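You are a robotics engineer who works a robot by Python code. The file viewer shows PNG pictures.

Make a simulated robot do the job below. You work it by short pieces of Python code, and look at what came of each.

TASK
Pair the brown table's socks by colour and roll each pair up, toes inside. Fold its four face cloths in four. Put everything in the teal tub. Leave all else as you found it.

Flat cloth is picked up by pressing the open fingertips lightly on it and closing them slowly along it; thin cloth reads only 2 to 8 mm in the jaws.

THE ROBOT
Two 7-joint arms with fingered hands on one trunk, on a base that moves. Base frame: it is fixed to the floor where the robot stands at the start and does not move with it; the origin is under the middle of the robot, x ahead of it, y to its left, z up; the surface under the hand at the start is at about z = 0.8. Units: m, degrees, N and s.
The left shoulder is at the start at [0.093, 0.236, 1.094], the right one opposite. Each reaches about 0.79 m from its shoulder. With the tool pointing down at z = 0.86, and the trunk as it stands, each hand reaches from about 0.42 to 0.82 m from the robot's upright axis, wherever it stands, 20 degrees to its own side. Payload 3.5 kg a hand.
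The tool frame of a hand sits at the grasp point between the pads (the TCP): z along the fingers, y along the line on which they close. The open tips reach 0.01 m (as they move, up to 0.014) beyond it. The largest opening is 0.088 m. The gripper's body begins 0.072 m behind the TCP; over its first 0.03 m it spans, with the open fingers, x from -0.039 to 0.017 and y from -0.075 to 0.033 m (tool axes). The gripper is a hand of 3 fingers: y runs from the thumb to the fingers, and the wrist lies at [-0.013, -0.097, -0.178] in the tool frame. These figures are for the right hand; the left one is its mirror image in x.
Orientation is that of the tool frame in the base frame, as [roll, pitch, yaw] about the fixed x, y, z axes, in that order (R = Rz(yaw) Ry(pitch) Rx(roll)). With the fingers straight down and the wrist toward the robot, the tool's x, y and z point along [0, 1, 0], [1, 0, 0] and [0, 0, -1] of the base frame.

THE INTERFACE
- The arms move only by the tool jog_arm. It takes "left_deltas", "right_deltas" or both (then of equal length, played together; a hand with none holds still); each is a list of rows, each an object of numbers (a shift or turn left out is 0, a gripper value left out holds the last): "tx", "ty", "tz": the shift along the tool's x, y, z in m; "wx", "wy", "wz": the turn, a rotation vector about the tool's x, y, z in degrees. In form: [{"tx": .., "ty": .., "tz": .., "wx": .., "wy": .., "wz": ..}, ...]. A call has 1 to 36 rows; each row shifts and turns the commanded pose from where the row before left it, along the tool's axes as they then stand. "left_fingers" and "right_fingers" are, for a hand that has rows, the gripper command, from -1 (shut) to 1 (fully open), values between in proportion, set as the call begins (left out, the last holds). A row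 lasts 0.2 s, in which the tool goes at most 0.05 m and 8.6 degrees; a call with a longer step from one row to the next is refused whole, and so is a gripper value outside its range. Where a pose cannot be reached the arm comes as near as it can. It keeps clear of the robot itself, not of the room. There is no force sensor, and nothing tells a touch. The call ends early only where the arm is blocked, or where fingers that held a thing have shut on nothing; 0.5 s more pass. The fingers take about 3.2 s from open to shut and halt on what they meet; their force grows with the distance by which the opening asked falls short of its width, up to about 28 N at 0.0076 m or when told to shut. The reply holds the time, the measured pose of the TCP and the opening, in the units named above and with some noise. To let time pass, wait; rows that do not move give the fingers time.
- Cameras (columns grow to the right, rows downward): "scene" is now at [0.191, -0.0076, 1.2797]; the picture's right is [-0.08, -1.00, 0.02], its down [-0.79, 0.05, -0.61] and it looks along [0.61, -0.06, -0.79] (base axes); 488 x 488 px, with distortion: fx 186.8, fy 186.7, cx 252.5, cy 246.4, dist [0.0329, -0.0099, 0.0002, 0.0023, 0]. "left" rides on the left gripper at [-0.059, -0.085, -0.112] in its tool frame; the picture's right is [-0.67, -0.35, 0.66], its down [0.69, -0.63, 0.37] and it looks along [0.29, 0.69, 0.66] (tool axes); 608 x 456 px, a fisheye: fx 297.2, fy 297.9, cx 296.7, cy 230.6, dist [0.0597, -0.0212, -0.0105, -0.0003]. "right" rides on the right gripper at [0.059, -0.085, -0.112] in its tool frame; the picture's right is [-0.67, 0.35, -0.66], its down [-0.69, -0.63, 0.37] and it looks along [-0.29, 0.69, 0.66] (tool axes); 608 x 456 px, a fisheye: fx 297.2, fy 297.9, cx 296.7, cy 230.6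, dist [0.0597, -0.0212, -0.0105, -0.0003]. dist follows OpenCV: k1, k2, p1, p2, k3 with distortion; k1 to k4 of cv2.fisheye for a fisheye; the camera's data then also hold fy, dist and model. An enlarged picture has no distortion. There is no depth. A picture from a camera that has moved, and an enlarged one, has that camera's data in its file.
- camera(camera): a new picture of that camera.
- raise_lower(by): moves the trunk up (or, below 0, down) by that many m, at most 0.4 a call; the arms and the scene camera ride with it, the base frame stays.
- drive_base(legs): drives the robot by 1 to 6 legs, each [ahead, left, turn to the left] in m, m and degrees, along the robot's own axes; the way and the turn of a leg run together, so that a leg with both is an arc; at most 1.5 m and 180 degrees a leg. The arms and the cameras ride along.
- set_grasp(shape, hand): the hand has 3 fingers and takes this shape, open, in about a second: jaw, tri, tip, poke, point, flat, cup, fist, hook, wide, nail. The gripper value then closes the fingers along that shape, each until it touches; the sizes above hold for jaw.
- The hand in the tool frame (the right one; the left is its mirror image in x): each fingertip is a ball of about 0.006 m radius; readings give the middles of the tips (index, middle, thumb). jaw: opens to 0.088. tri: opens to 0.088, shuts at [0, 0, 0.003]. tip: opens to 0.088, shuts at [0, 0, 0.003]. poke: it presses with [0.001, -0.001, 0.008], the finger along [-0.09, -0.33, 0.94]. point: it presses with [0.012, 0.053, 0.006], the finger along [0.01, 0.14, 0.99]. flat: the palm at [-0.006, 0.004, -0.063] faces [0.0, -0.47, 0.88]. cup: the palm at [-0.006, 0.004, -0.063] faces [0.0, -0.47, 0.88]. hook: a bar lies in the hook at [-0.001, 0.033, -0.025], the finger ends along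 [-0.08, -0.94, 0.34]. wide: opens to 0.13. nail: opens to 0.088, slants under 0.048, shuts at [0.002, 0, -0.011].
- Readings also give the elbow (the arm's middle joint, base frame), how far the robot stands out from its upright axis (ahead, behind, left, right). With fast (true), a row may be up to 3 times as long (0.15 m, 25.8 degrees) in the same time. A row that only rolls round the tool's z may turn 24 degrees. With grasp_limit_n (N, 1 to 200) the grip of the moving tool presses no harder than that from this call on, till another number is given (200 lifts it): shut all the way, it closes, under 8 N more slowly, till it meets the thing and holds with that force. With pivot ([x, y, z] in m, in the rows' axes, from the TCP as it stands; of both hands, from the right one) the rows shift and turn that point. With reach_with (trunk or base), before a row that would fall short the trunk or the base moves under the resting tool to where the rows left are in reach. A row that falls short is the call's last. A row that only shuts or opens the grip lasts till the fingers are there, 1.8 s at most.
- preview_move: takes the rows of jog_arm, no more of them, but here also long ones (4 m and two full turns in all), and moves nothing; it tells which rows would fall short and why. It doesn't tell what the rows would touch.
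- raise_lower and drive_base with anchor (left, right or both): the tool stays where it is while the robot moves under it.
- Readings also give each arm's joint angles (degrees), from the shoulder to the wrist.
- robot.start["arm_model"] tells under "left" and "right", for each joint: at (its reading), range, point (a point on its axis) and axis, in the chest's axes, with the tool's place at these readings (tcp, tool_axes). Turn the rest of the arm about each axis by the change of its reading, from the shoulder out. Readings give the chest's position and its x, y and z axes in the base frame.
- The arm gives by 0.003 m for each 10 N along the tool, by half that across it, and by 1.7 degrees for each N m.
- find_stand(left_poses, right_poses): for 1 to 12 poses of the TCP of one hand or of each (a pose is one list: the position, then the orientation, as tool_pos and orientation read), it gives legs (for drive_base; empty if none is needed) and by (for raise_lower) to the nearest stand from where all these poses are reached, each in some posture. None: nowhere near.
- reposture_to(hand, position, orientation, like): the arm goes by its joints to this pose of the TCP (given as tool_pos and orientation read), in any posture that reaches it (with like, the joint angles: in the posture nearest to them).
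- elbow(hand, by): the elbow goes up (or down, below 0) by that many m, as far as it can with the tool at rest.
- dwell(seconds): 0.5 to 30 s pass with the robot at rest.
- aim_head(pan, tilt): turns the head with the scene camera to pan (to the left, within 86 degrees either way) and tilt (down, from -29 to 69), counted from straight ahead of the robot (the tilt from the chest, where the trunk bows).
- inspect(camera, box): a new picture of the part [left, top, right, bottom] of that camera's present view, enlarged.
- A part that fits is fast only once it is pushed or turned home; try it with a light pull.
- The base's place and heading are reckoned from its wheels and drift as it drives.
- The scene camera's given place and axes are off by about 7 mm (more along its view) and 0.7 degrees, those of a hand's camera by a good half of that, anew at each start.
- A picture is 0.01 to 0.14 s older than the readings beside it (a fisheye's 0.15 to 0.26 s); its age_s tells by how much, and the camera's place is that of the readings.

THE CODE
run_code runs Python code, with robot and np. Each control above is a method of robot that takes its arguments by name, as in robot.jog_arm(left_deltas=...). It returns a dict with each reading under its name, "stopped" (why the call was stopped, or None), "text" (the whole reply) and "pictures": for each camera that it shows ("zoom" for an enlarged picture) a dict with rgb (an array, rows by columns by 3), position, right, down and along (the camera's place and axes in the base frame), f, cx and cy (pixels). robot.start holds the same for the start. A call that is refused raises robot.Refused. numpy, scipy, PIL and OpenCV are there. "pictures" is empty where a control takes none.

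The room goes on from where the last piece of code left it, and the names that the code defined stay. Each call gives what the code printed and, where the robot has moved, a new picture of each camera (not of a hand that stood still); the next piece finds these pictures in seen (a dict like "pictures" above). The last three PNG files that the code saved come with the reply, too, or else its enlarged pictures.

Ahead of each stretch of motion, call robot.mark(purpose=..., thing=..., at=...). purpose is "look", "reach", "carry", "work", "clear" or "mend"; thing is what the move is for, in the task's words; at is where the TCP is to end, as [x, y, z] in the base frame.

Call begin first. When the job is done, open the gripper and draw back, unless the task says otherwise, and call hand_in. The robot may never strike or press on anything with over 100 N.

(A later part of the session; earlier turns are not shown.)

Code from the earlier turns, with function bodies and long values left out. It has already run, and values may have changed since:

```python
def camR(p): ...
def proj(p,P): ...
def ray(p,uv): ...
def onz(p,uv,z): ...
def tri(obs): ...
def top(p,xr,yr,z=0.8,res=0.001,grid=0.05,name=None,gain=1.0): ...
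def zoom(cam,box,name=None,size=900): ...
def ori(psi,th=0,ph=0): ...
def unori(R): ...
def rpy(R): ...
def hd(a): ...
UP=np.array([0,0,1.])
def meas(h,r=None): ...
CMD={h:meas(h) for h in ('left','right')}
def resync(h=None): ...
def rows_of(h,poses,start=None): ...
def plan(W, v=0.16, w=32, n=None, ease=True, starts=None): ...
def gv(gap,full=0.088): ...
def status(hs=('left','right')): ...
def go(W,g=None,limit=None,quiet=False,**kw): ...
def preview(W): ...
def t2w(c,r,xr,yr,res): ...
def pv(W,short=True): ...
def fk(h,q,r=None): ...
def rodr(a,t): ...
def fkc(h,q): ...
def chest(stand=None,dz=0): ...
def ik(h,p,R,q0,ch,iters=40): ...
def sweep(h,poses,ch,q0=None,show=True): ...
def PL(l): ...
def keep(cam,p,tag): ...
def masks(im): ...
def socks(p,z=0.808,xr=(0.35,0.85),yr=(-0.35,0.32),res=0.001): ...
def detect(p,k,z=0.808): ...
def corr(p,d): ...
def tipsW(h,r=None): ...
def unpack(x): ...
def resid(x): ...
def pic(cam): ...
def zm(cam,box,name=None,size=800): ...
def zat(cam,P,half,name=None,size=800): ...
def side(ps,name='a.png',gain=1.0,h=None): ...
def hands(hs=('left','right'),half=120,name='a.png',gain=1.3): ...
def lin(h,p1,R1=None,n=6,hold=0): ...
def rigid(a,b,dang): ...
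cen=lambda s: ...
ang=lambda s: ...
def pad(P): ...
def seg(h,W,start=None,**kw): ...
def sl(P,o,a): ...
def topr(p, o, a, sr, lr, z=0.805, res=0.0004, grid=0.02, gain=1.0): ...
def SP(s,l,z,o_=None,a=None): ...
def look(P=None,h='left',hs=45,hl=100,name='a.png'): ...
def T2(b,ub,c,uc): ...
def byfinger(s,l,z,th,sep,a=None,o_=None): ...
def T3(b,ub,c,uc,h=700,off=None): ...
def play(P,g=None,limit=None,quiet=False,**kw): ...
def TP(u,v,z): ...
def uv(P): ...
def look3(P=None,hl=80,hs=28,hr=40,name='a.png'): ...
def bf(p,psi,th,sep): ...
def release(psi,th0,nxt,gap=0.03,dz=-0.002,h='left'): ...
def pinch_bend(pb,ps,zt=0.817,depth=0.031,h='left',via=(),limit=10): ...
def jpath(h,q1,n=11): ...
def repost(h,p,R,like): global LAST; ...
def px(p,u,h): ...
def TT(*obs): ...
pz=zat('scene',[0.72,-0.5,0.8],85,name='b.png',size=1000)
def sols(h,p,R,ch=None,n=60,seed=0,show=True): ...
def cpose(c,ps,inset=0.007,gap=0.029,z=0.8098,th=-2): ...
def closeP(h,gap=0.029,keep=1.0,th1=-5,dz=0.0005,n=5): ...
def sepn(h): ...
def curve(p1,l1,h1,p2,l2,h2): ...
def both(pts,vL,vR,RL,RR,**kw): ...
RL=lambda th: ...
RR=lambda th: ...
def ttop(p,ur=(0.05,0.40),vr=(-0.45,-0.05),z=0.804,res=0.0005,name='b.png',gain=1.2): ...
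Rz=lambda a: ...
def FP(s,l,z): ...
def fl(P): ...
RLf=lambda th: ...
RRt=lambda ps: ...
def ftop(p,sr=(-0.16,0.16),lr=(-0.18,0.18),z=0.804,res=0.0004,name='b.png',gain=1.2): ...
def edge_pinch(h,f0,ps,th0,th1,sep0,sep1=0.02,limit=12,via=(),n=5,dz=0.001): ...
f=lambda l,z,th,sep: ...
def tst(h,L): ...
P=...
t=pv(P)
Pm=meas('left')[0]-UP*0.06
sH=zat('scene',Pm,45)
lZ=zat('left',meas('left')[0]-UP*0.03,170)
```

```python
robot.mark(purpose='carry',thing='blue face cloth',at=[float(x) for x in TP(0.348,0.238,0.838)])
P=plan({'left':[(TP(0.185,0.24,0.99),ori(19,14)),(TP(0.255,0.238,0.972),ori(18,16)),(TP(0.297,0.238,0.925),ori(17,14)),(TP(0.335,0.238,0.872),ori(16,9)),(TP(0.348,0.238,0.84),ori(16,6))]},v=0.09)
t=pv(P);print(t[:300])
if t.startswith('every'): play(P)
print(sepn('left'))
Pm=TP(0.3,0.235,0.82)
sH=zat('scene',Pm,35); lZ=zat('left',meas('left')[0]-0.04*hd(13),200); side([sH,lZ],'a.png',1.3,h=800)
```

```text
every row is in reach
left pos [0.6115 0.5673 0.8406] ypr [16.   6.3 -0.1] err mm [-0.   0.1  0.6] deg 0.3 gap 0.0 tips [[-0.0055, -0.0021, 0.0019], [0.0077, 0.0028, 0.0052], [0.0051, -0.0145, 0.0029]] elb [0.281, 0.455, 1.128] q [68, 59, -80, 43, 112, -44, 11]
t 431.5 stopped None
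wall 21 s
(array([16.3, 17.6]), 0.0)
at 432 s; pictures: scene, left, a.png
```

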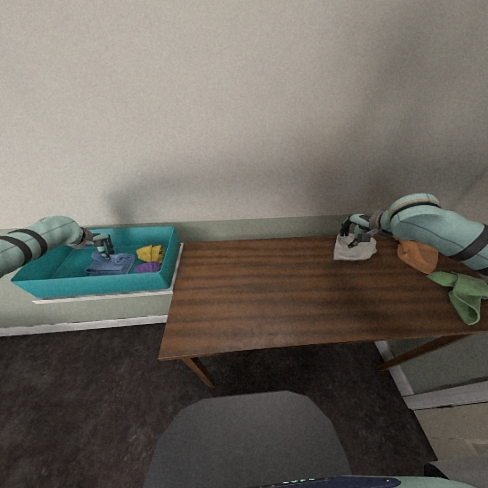

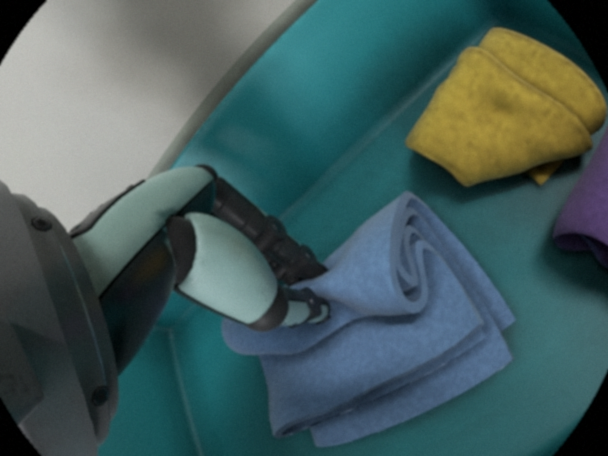

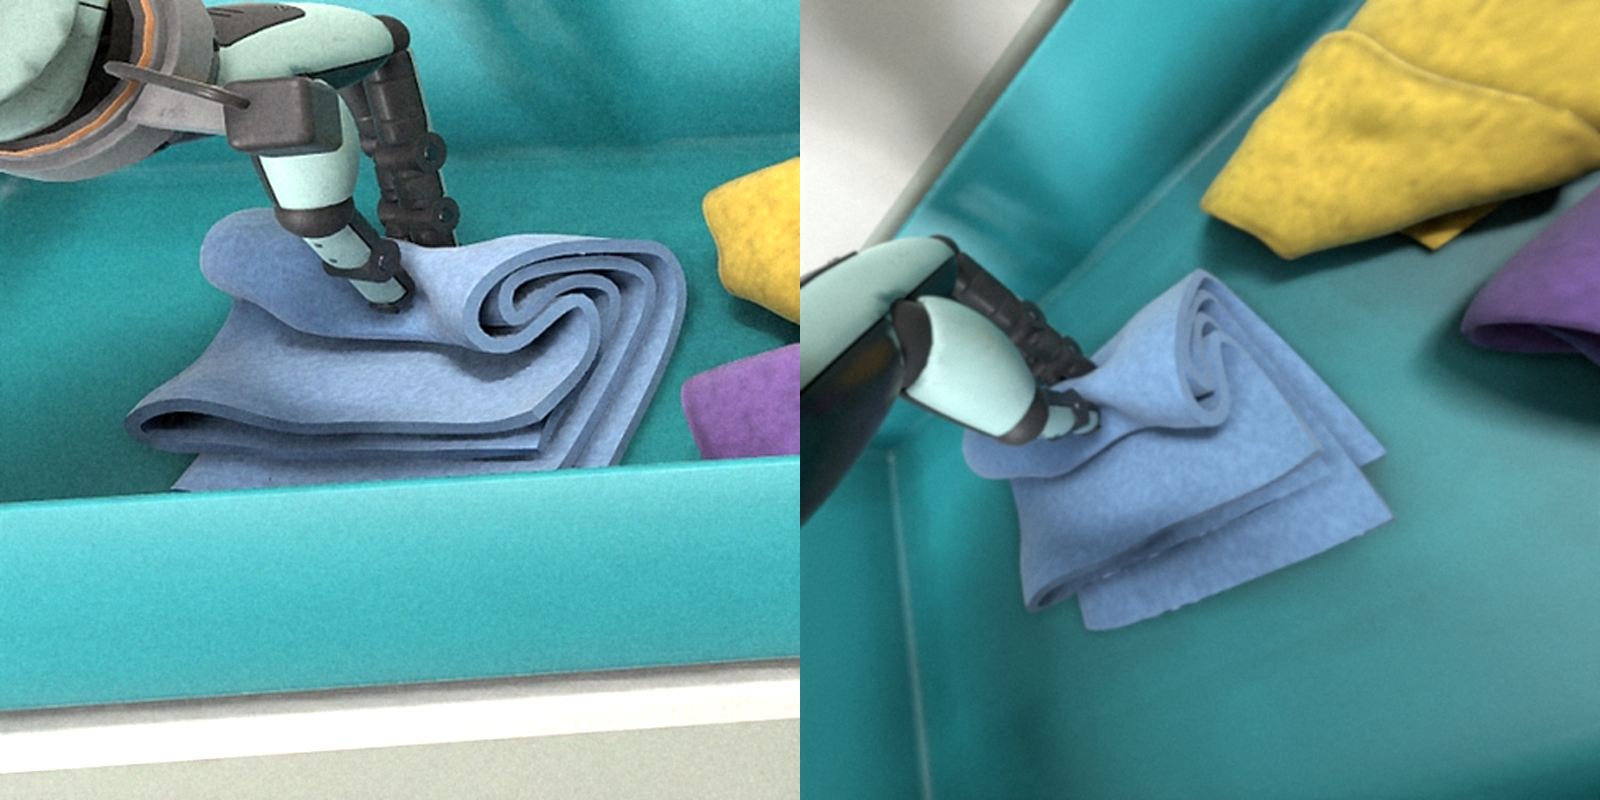

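```python
P=plan({'left':[(TP(0.358,0.238,0.836),ori(48,4))]},v=0.05,w=30)
t=pv(P);print(t[:300])
if t.startswith('every'): play(P)
sH=zat('scene',Pm,35); lZ=zat('left',meas('left')[0]-0.04*hd(13),200); side([sH,lZ],'a.png',1.3,h=800)
```

```text
every row is in reach
left pos [0.6216 0.5695 0.8373] ypr [47.8  4.1  0.1] err mm [0.3 0.1 1.3] deg 0.2 gap 0.0 tips [[-0.0055, -0.0021, 0.0019], [0.0074, 0.0041, 0.0042], [0.0074, -0.0144, 0.0028]] elb [0.305, 0.4389, 1.149] q [77, 56, -100, 47, 93, -45, 69]
t 433.3 stopped None
wall 9 s
at 433 s; pictures: scene, left, a.png
```

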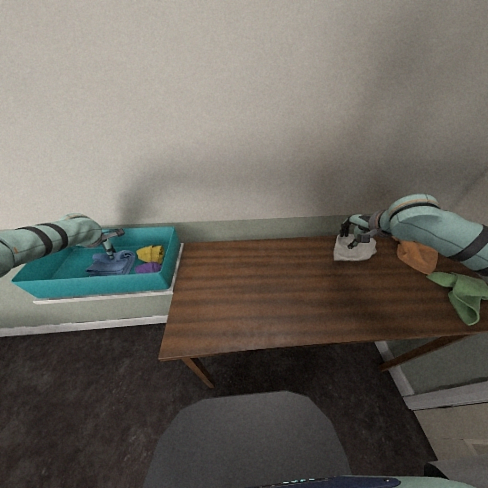

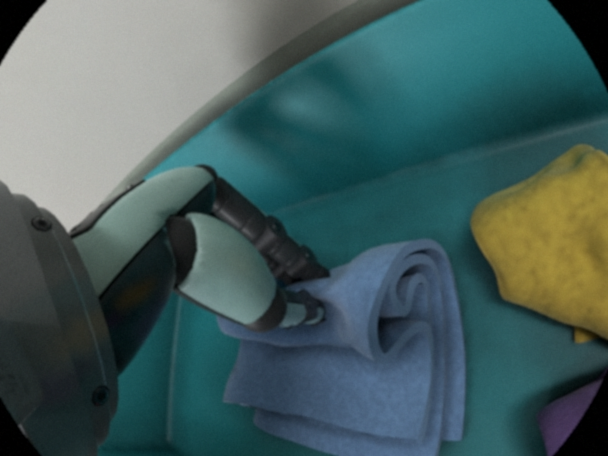

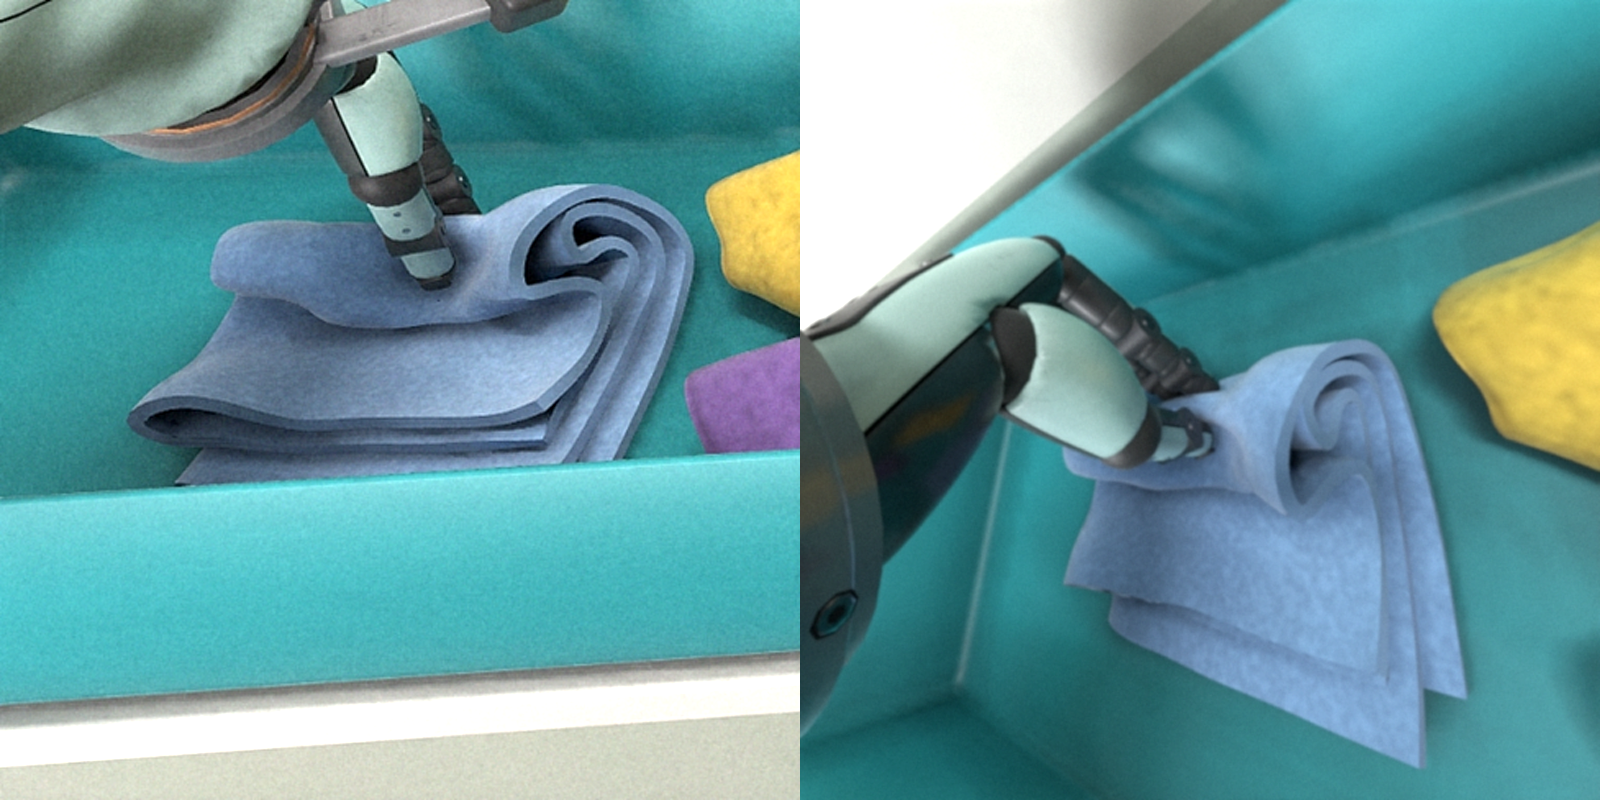

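```python
print(uv(onz(lZ,px(lZ,[[665,695],[623,766],[312,628]],800),0.817)),uv(onz(lZ,px(lZ,[[585,678],[265,582]],800),0.83)))
for nm,o_ in [('topR',[(sH,(540,412),800),(lZ,(585,676),800)]),('topL',[(sH,(128,413),800),(lZ,(265,582),800)]),('crest',[(sH,(585,190),800),(lZ,(548,345),800)]),('pleat',[(sH,(522,293),800),(lZ,(490,512),800)])]:
    X,e=TT(*o_);print(nm,uv(X),X[2].round(3),round(e,4))
```

```text
[[0.283 0.168]
 [0.267 0.179]
 [0.27  0.289]] [[0.286 0.182]
 [0.285 0.307]]
topR [[0.285 0.183]] 0.83 0.0014
topL [[0.287 0.3  ]] 0.838 0.0017
crest [[0.357 0.179]] 0.858 0.0055
pleat [[0.321 0.197]] 0.846 0.0005
at 433 s; pictures: none, as the robot has not moved
```

```python
robot.mark(purpose='mend',thing='blue face cloth',at=[float(x) for x in TP(0.295,0.238,0.885)])
P=plan({'left':[(TP(0.345,0.238,0.872),ori(38,10)),(TP(0.32,0.238,0.886),ori(32,20)),(TP(0.292,0.238,0.886),ori(30,26))]},v=0.06,w=30)
t=pv(P);print(t[:300])
if t.startswith('every'): play(P)
sH=zat('scene',Pm,35); lZ=zat('left',meas('left')[0]-0.04*hd(13)-UP*0.03,200); side([sH,lZ],'a.png',1.3,h=800)
```

```text
every row is in reach
left pos [0.5575 0.5546 0.8867] ypr [30.  26.1  0.1] err mm [0.5 0.  0.7] deg 0.1 gap 0.0 tips [[-0.005, -0.003, 0.002], [0.0081, 0.003, 0.0044], [0.0066, -0.0162, 0.0029]] elb [0.283, 0.46, 1.169] q [76, 63, -86, 46, 122, -73, 36]
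t 435.6 stopped None
wall 10 s
at 436 s; pictures: scene, left, a.png
```

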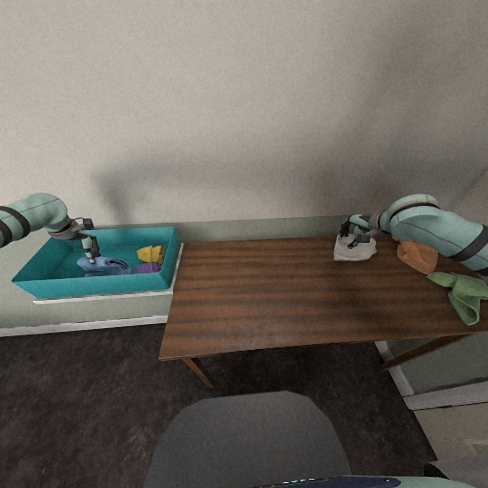

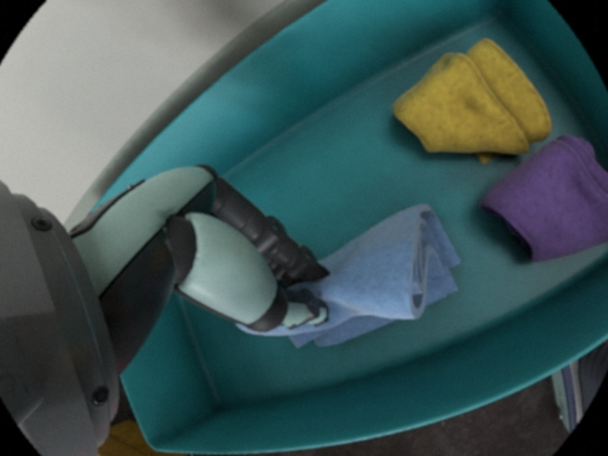

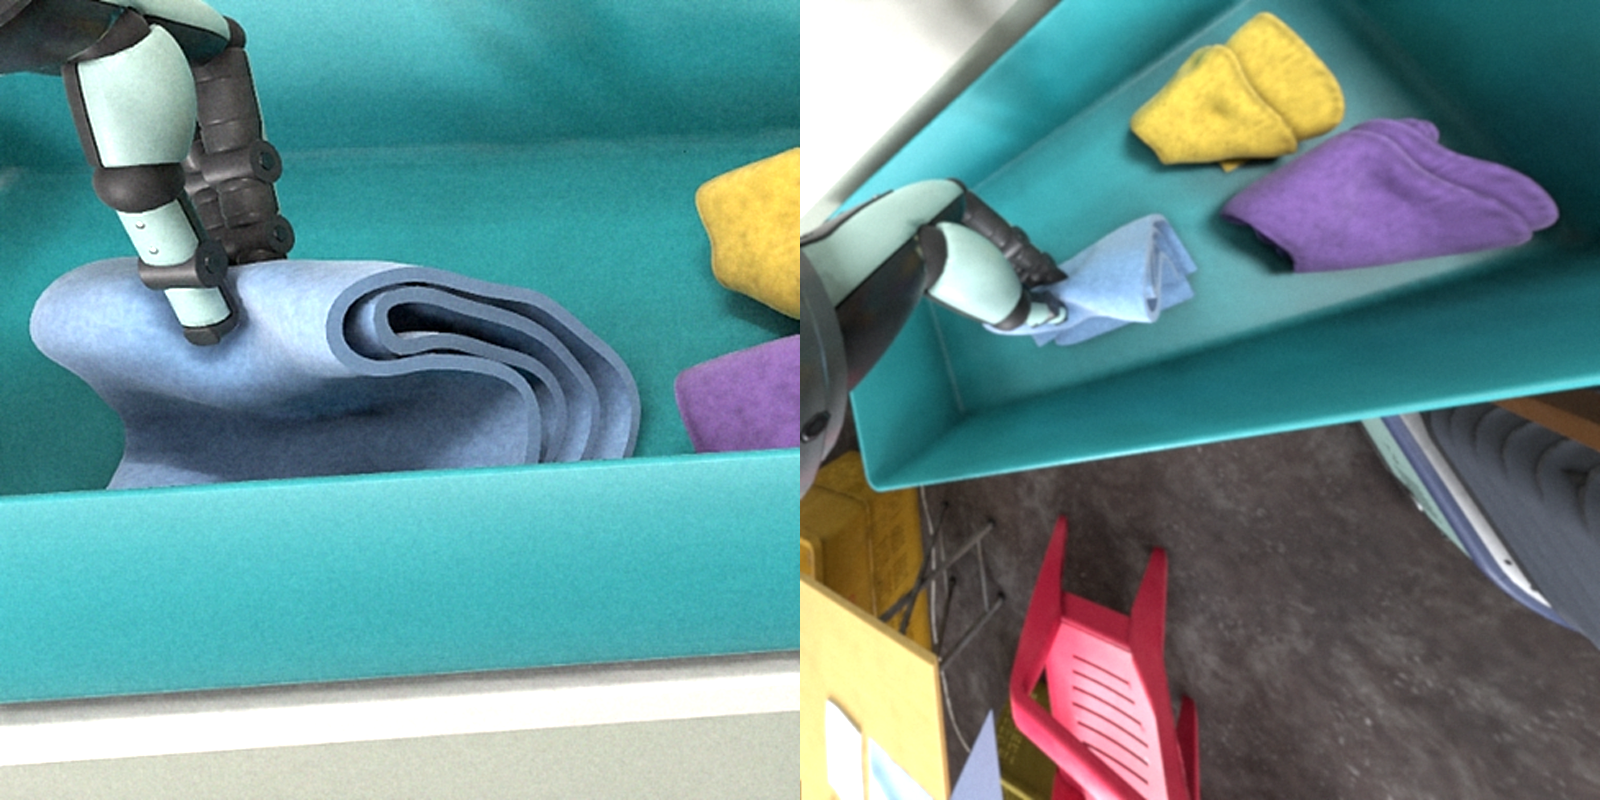

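```python
robot.mark(purpose='mend',thing='blue face cloth',at=[float(x) for x in TP(0.25,0.238,0.955)])
P=plan({'left':[(TP(0.288,0.238,0.935),ori(30,28)),(TP(0.25,0.238,0.955),ori(28,30))]},v=0.07,w=30)
t=pv(P);print(t[:300])
if t.startswith('every'): play(P)
print(sepn('left'))
sH=zat('scene',Pm+UP*0.07,38); lZ=zat('left',meas('left')[0]-UP*0.06,130); side([sH,lZ],'a.png',1.3,h=800)
```

```text
every row is in reach
left pos [0.5166 0.5452 0.9558] ypr [27.9 30.1  0. ] err mm [0.5 0.1 0.8] deg 0.1 gap 0.0 tips [[-0.005, -0.003, 0.002], [0.0081, 0.003, 0.0044], [0.0066, -0.0162, 0.0029]] elb [0.241, 0.483, 1.219] q [83, 75, -89, 63, 127, -83, 43]
t 437.6 stopped None
wall 9 s
(array([17.6, 19.3]), 0.0)
at 438 s; pictures: scene, left, a.png
```

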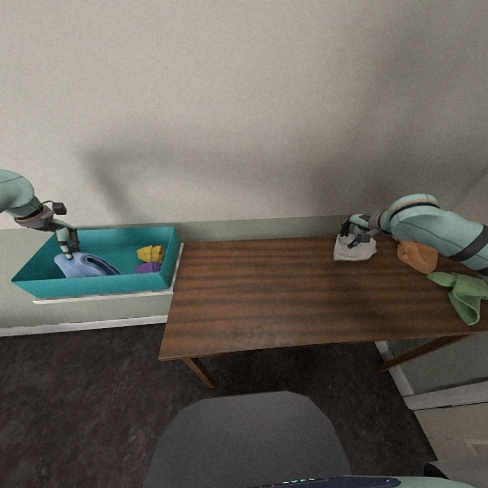

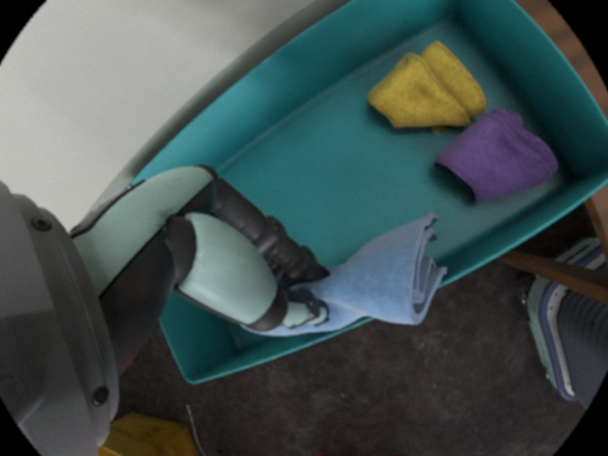

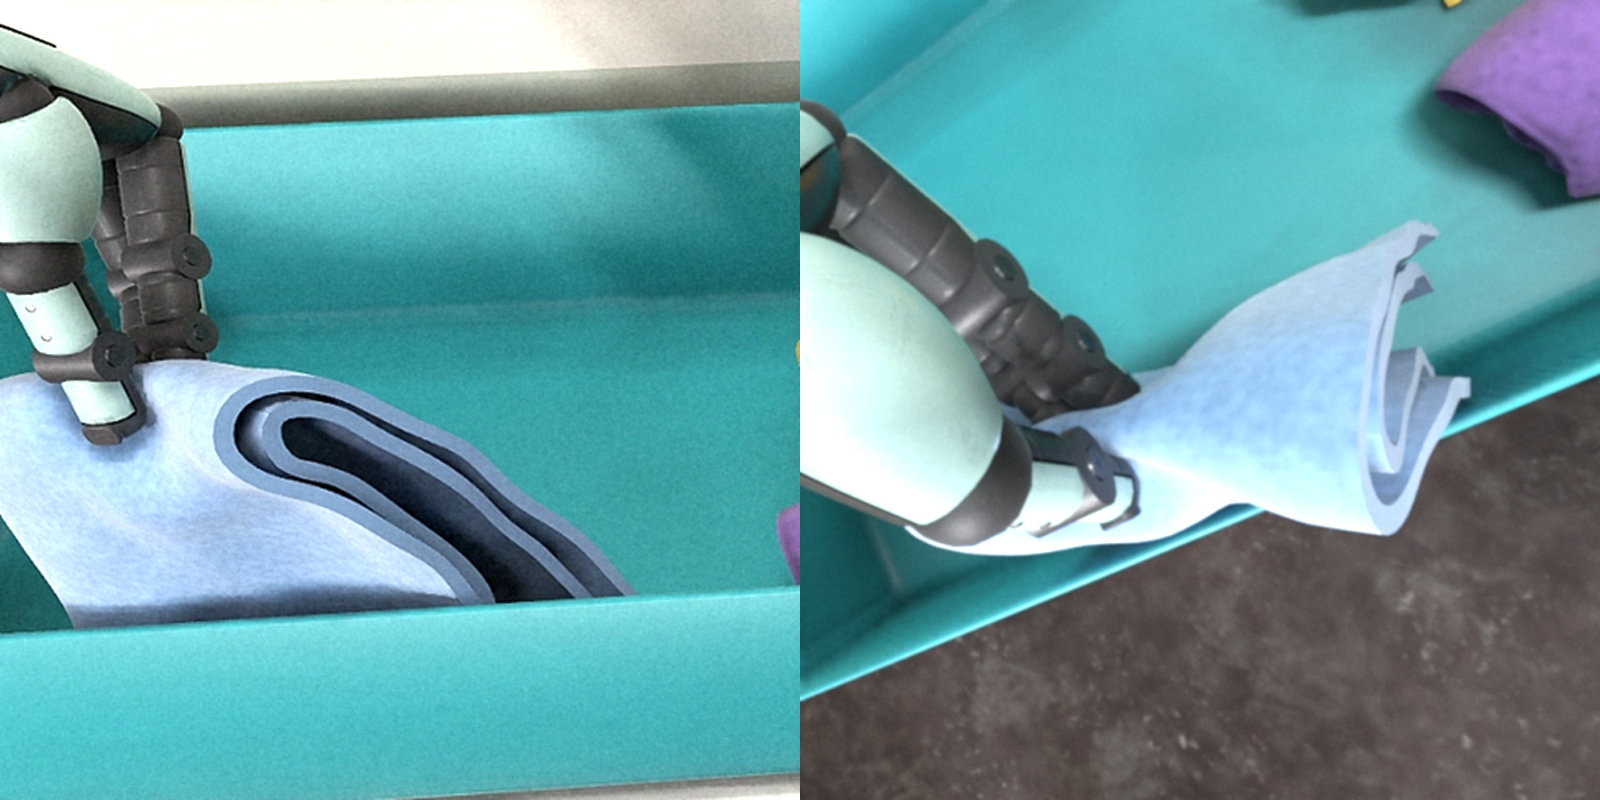

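```python
print(uv(onz(lZ,px(lZ,[[632,228],[628,280]],800),0.833)))
robot.mark(purpose='carry',thing='blue face cloth',at=[float(x) for x in TP(0.358,0.238,0.84)])
P=plan({'left':[(TP(0.252,0.238,0.937),ori(28,30)),(TP(0.283,0.238,0.912),ori(30,27)),(TP(0.322,0.238,0.873),ori(34,18)),(TP(0.358,0.238,0.842),ori(40,8))]},v=0.07,w=30)
t=pv(P);print(t[:300])
if t.startswith('every'): play(P)
print(sepn('left'))
sH=zat('scene',Pm,35); lZ=zat('left',meas('left')[0]-0.04*hd(13),200); side([sH,lZ],'a.png',1.3,h=800)
```

```text
[[0.253 0.159]
 [0.24  0.167]]
every row is in reach
left pos [0.6223 0.5696 0.8433] ypr [39.9  8.3  0. ] err mm [1.  0.2 1.3] deg 0.3 gap 0.0 tips [[-0.0051, -0.0024, 0.0013], [0.0084, 0.004, 0.0051], [0.0065, -0.0157, 0.0032]] elb [0.308, 0.436, 1.142] q [75, 55, -94, 40, 106, -48, 47]
t 441.1 stopped None
wall 14 s
(array([17.7, 19.9]), 0.0)
at 441 s; pictures: scene, left, a.png
```

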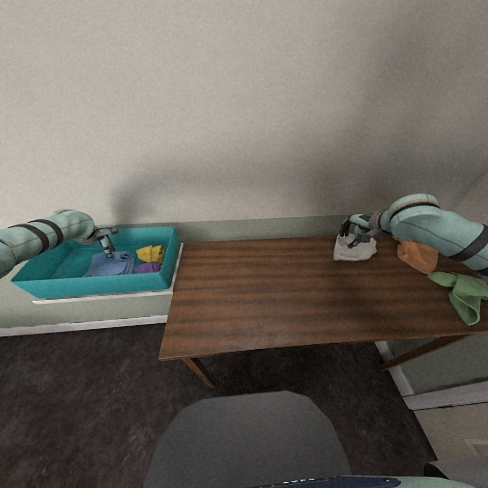

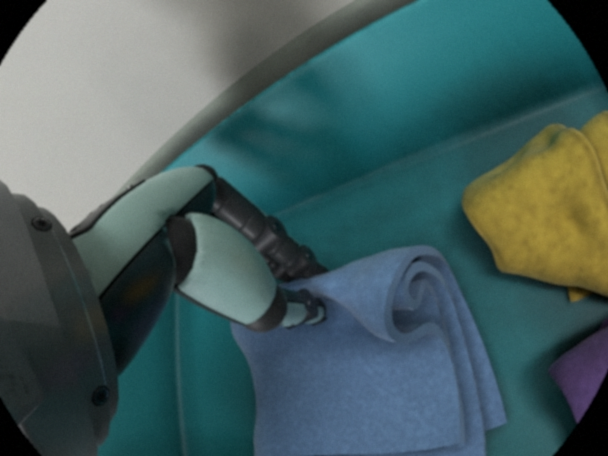

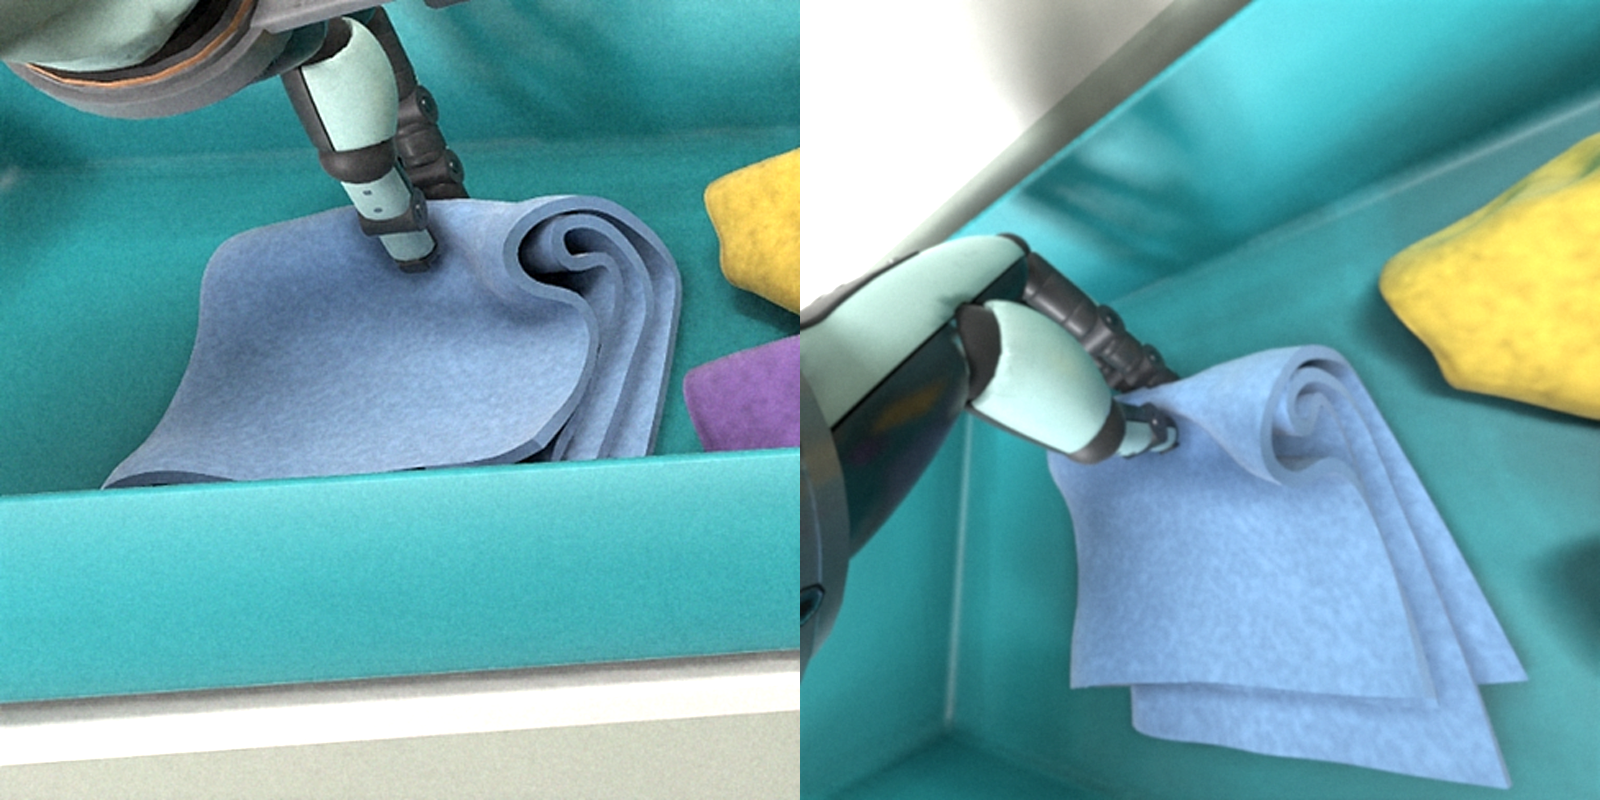

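```python
robot.mark(purpose='clear',thing='blue face cloth',at=[float(x) for x in TP(0.35,0.238,0.92)])
p0,Ra=CMD['left']
P=lin('left',p0+0.006*hd(13)-UP*0.002,ori(40,3),n=4)
P+=seg('left',[(p0+0.008*hd(13)+UP*0.025,ori(40,0)),(p0-0.004*hd(13)+UP*0.075,ori(36,-3))],start=P[-1],v=0.07)
t=pv({'left':P});print(t[:200])
play({'left':P},g={'left':gv(0.018)})
sH=zat('scene',Pm,35); lZ=zat('left',Pm+0.02*hd(13),150); side([sH,lZ],'a.png',1.3,h=800)
```

```text
every row is in reach
left pos [0.6177 0.5687 0.9179] ypr [35.9 -2.9  0.1] err mm [0.3 0.2 0.9] deg 0.2 gap 0.017 tips [[-0.0047, 0.0144, 0.004], [0.0096, 0.0152, 0.0028], [0.001, -0.0163, 0.0035]] elb [0.263, 0.472, 1.21] q [85, 70, -103, 67, 83, -40, 68]
t 443.7 stopped None
wall 8 s
at 444 s; pictures: scene, left, a.png
```

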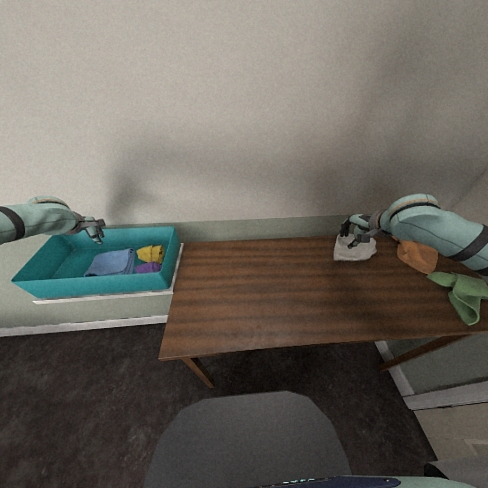

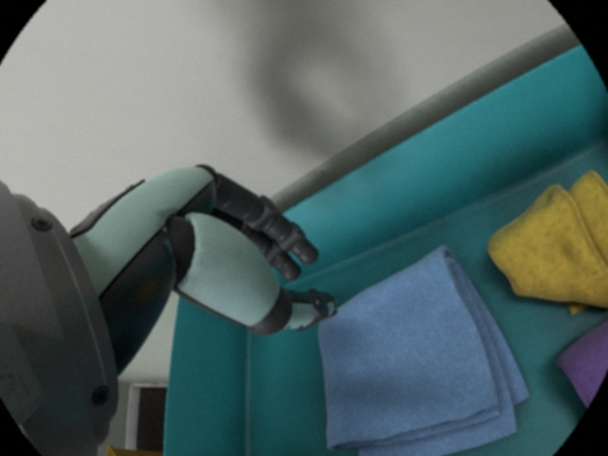

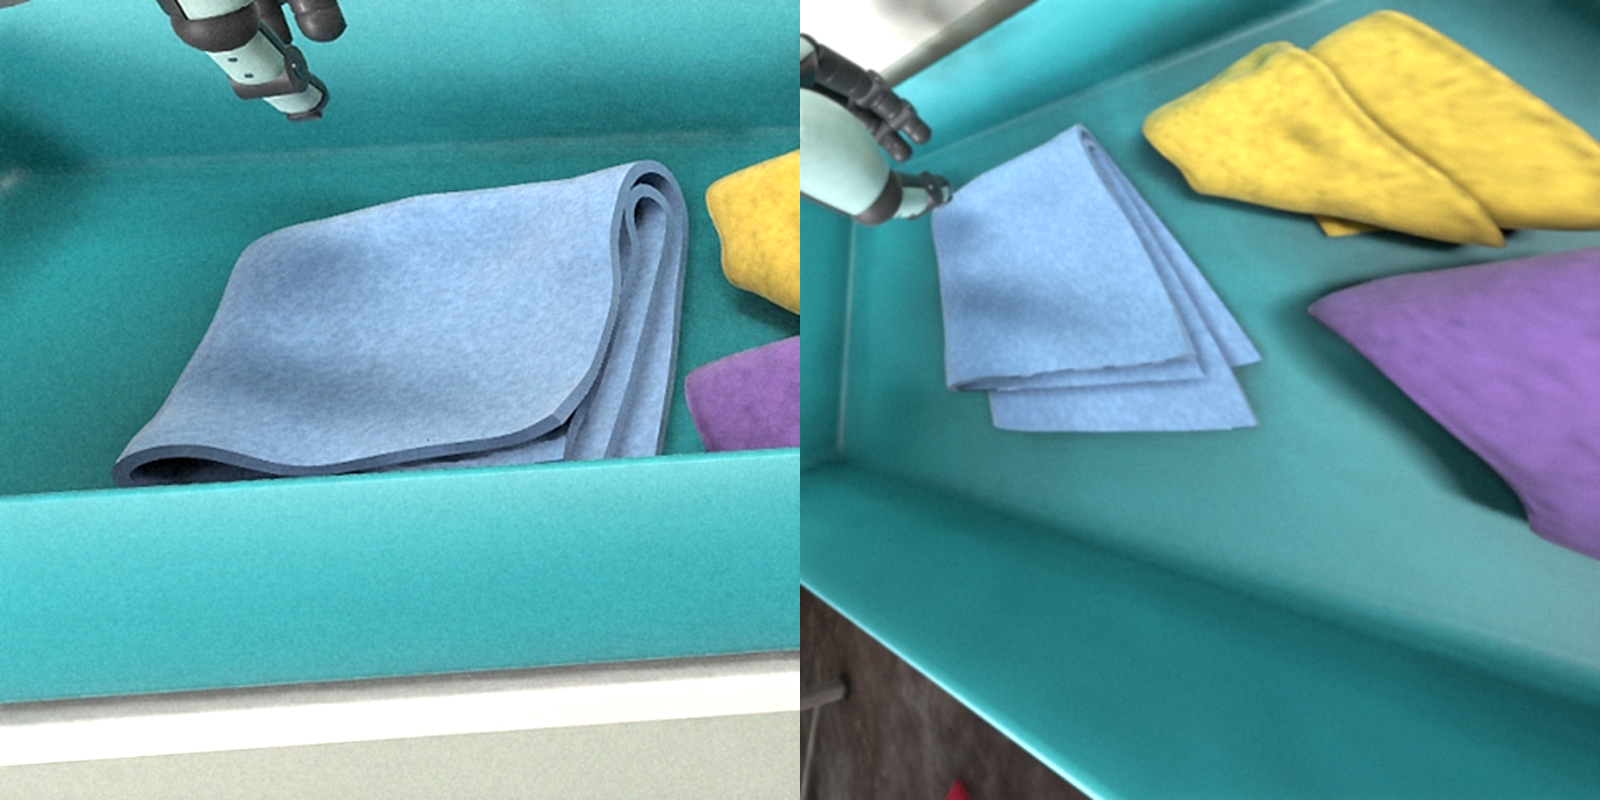

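```python
for u_,z in (((460,358),0.815),((456,424),0.819),((403,376),0.824),((396,356),0.834),((190,425),0.82),((148,386),0.83),((280,125),0.835)):
    print(uv(onz(lZ,px(lZ,[u_],800),z)))
_=ttop(lZ,(0.2,0.43),(0.02,0.43),z=0.822,res=0.0004,name='a.png')
sW=zat('scene',[0.83,-0.35,0.82],26); rW=zat('right',[0.83,-0.35,0.82],85); side([sW,rW],'b.png',1.2,h=850)
```

```text
[[0.276 0.157]]
[[0.257 0.167]]
[[0.271 0.176]]
[[0.278 0.175]]
[[0.245 0.28 ]]
[[0.261 0.299]]
[[0.385 0.184]]
at 444 s; pictures: a.png, b.png
```

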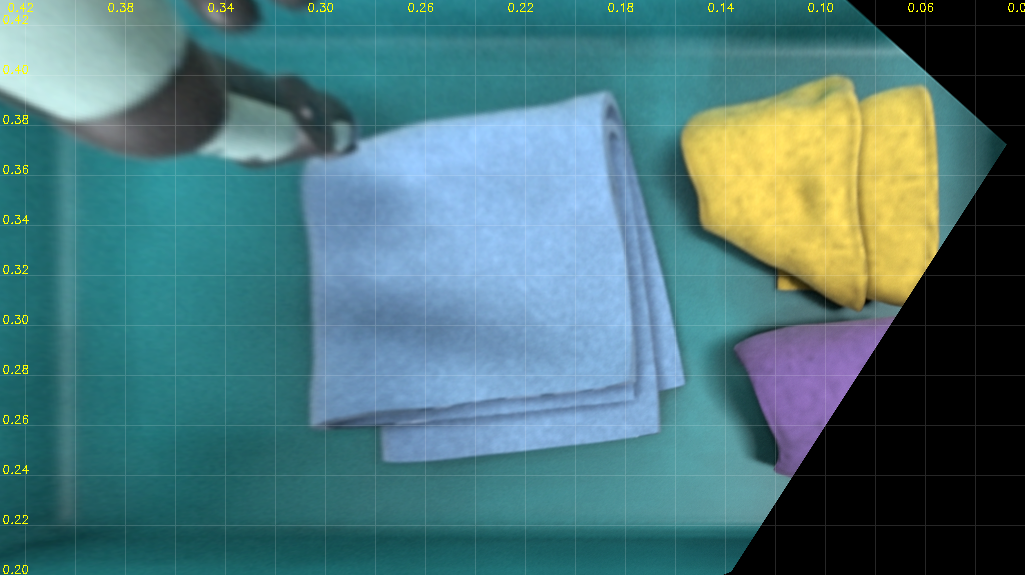

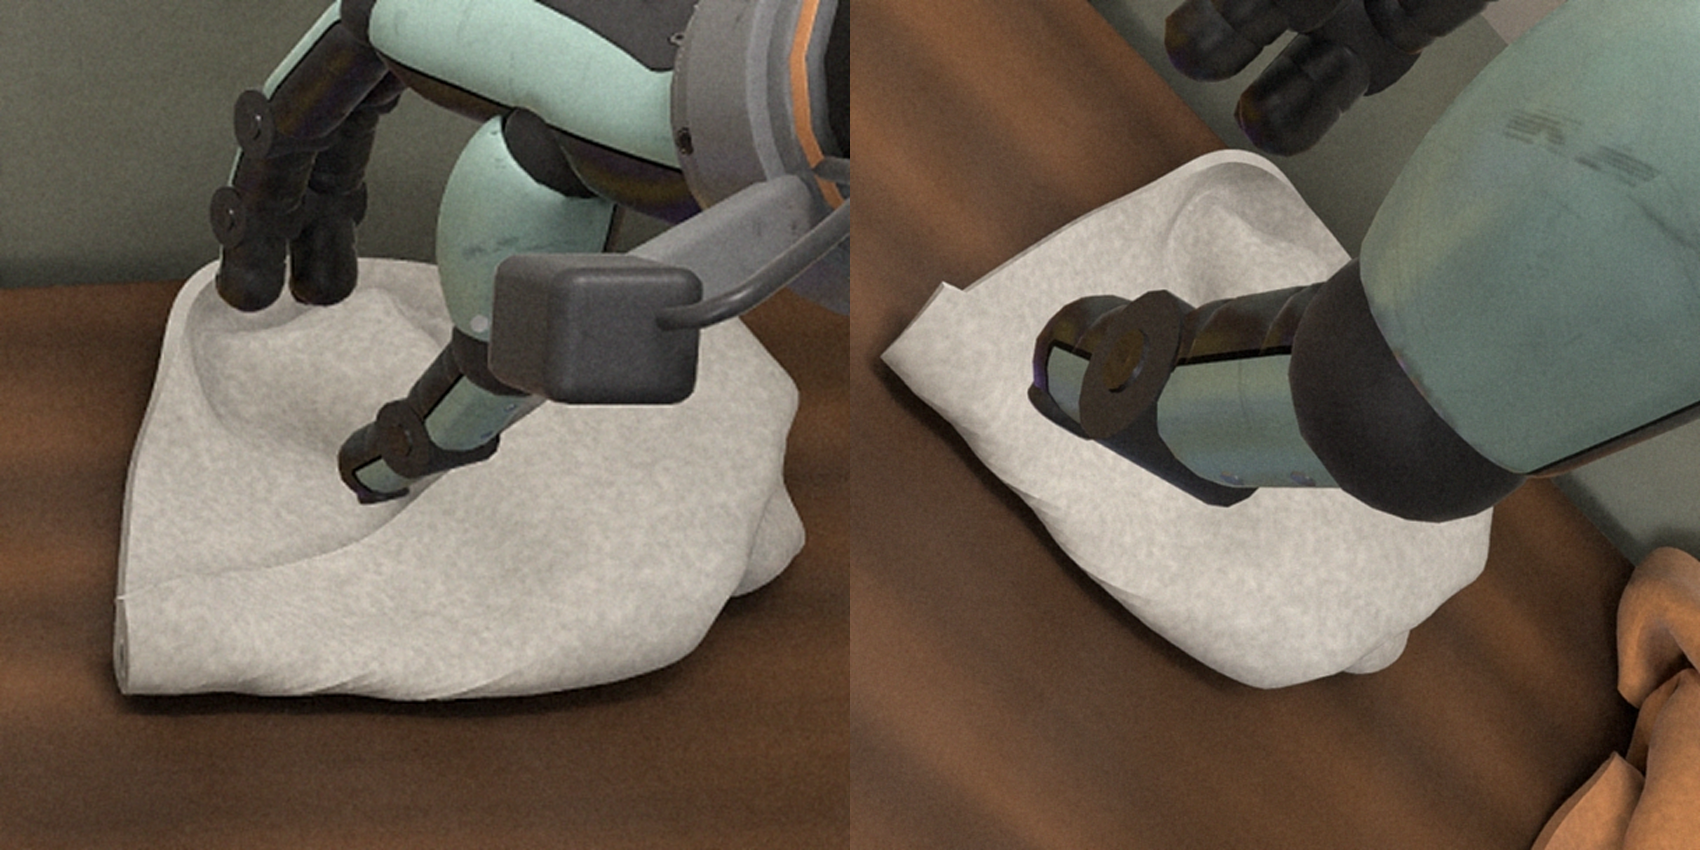

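```python
im=pz['rgb']; H=im.shape[0]
c=im[int(0.23*H):int(0.47*H),int(0.10*H):int(0.42*H)]
c2=im[int(0.22*H):int(0.53*H),int(0.43*H):int(0.75*H)]
side([c],'a.png',1.1,h=750)
P2=np.array([0.882,-0.422,0.835]); print(uv(P2),uv([0.9,-0.35,0.8]),uv([0.76,-0.261,0.8]))
print(proj(pz,P2)*1000/H)
o_=zat('scene',[0.86,-0.6,0.82],24); g_=zat('scene',[0.66,-0.68,0.82],30); side([o_,g_],'b.png',1.3,h=850)
```

```text
[[ 0.389 -0.787]] [[ 0.423 -0.721]] [[ 0.306 -0.602]]
[[337.07721657 277.69252291]]
at 444 s; pictures: a.png, b.png
```

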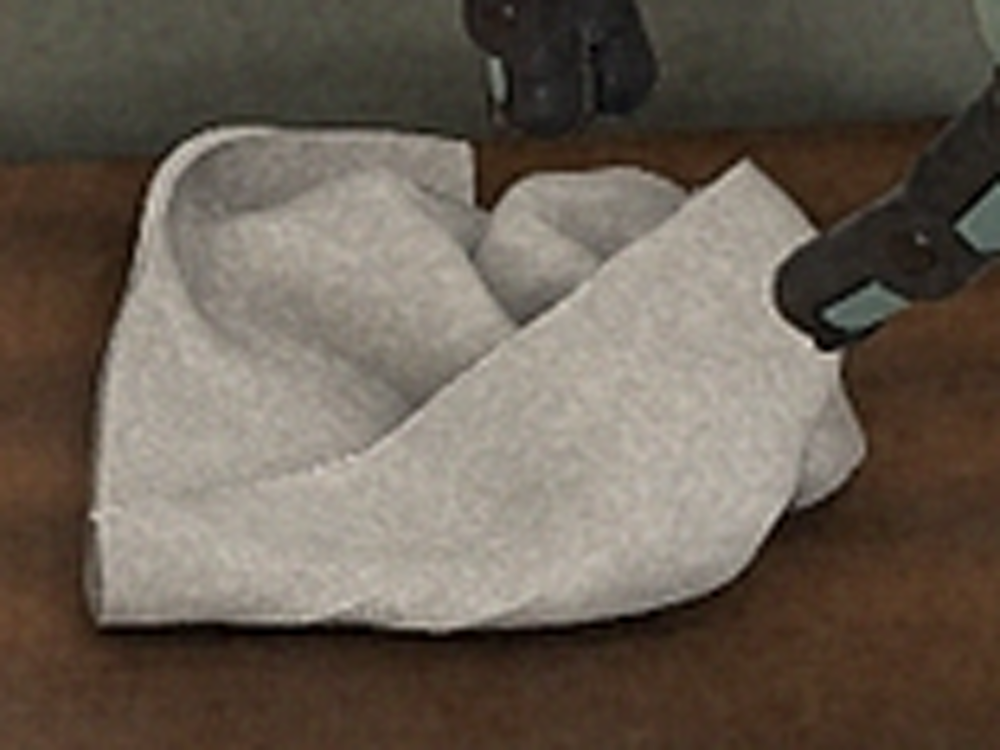

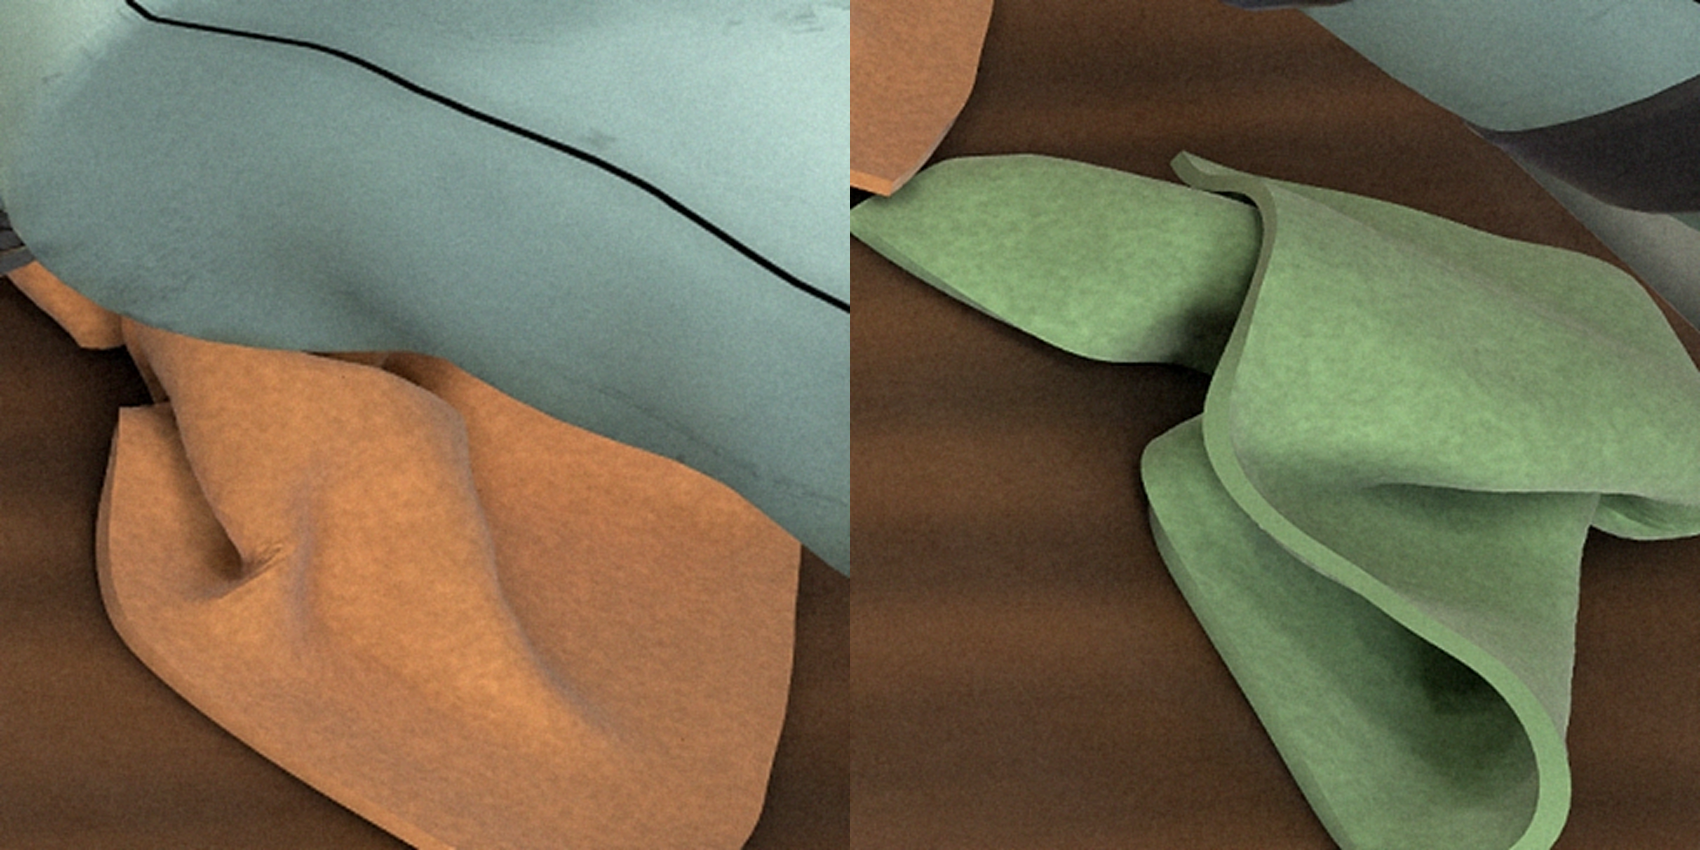

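```python
P4=onz(pz,px(pz,[[250.5,276]],1000),0.835)[0]; print(P4,uv(P4))
W={'right':[(np.array([0.76,-0.275,0.955]),ori(10,-7)),(P4+[-0.012,0.016,0.07],ori(6,-8))],
   'left':[(TP(0.3,0.15,0.99),ori(15,-3)),(TP(0.2,-0.03,0.99),ori(-25,0))]}
P=plan(W,v=0.16); t=pv(P);print(t[:200]); _=sweep('right',P['right'][3::3],chest())
robot.mark(purpose='reach',thing='white face cloth',at=[float(x) for x in P4])
if t.startswith('every'): play(P,g={'right':gv(0.024),'left':gv(0.036)})
sW=zat('scene',P4,16); rW=zat('right',P4,75); side([sW,rW],'a.png',1.2,h=850)
```

```text
[ 0.87431226 -0.36011045  0.835     ] [[ 0.395 -0.725]]
every row is in reach
r [ 0.748 -0.269  0.959] [11. -7. -0.] err 0.000 [42, 69, -31, 96, 71, -69, 55] elb [ 0.4  -0.47  1.1 ] wr [ 0.64 -0.3   1.12]
r [ 0.799 -0.298  0.939] [ 9. -7. -0.] err 0.000 [46, 63, -32, 79, 70, -62, 43] elb [ 0.42 -0.45  1.09] wr [ 0.68 -0.33  1.1 ]
r [ 0.843 -0.328  0.917] [ 7. -8. -0.] err 0.000 [51, 57, -32, 60, 71, -55, 28] elb [ 0.44 -0.41  1.08] wr [ 0.73 -0.36  1.08]
right pos [ 0.862  -0.3445  0.9058] ypr [ 6.  -8.2 -0.1] err mm [-0.3 -0.4  0.8] deg 0.2 gap 0.0265 tips [[0.0053, 0.0181, 0.002], [-0.0093, 0.0172, 0.0029], [0.0, -0.0194, 0.0016]] elb [0.454, -0.399, 1.086] q [54, 54, -32, 50, 73, -52, 21]
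left pos [0.5279 0.2725 0.9911] ypr [-24.9   0.3  -0.3] err mm [ 0.3 -0.3  1.1] deg 0.4 gap 0.034 tips [[-0.0051, 0.0229, 0.004], [0.0089, 0.0243, 0.0035], [0.0003, -0.0251, 0.0035]] elb [0.222, 0.483, 1.264] q [96, 80, -96, 118, 91, -42, 38]
t 446.7 stopped None
wall 4 s
at 447 s; pictures: scene, right, left, a.png
```

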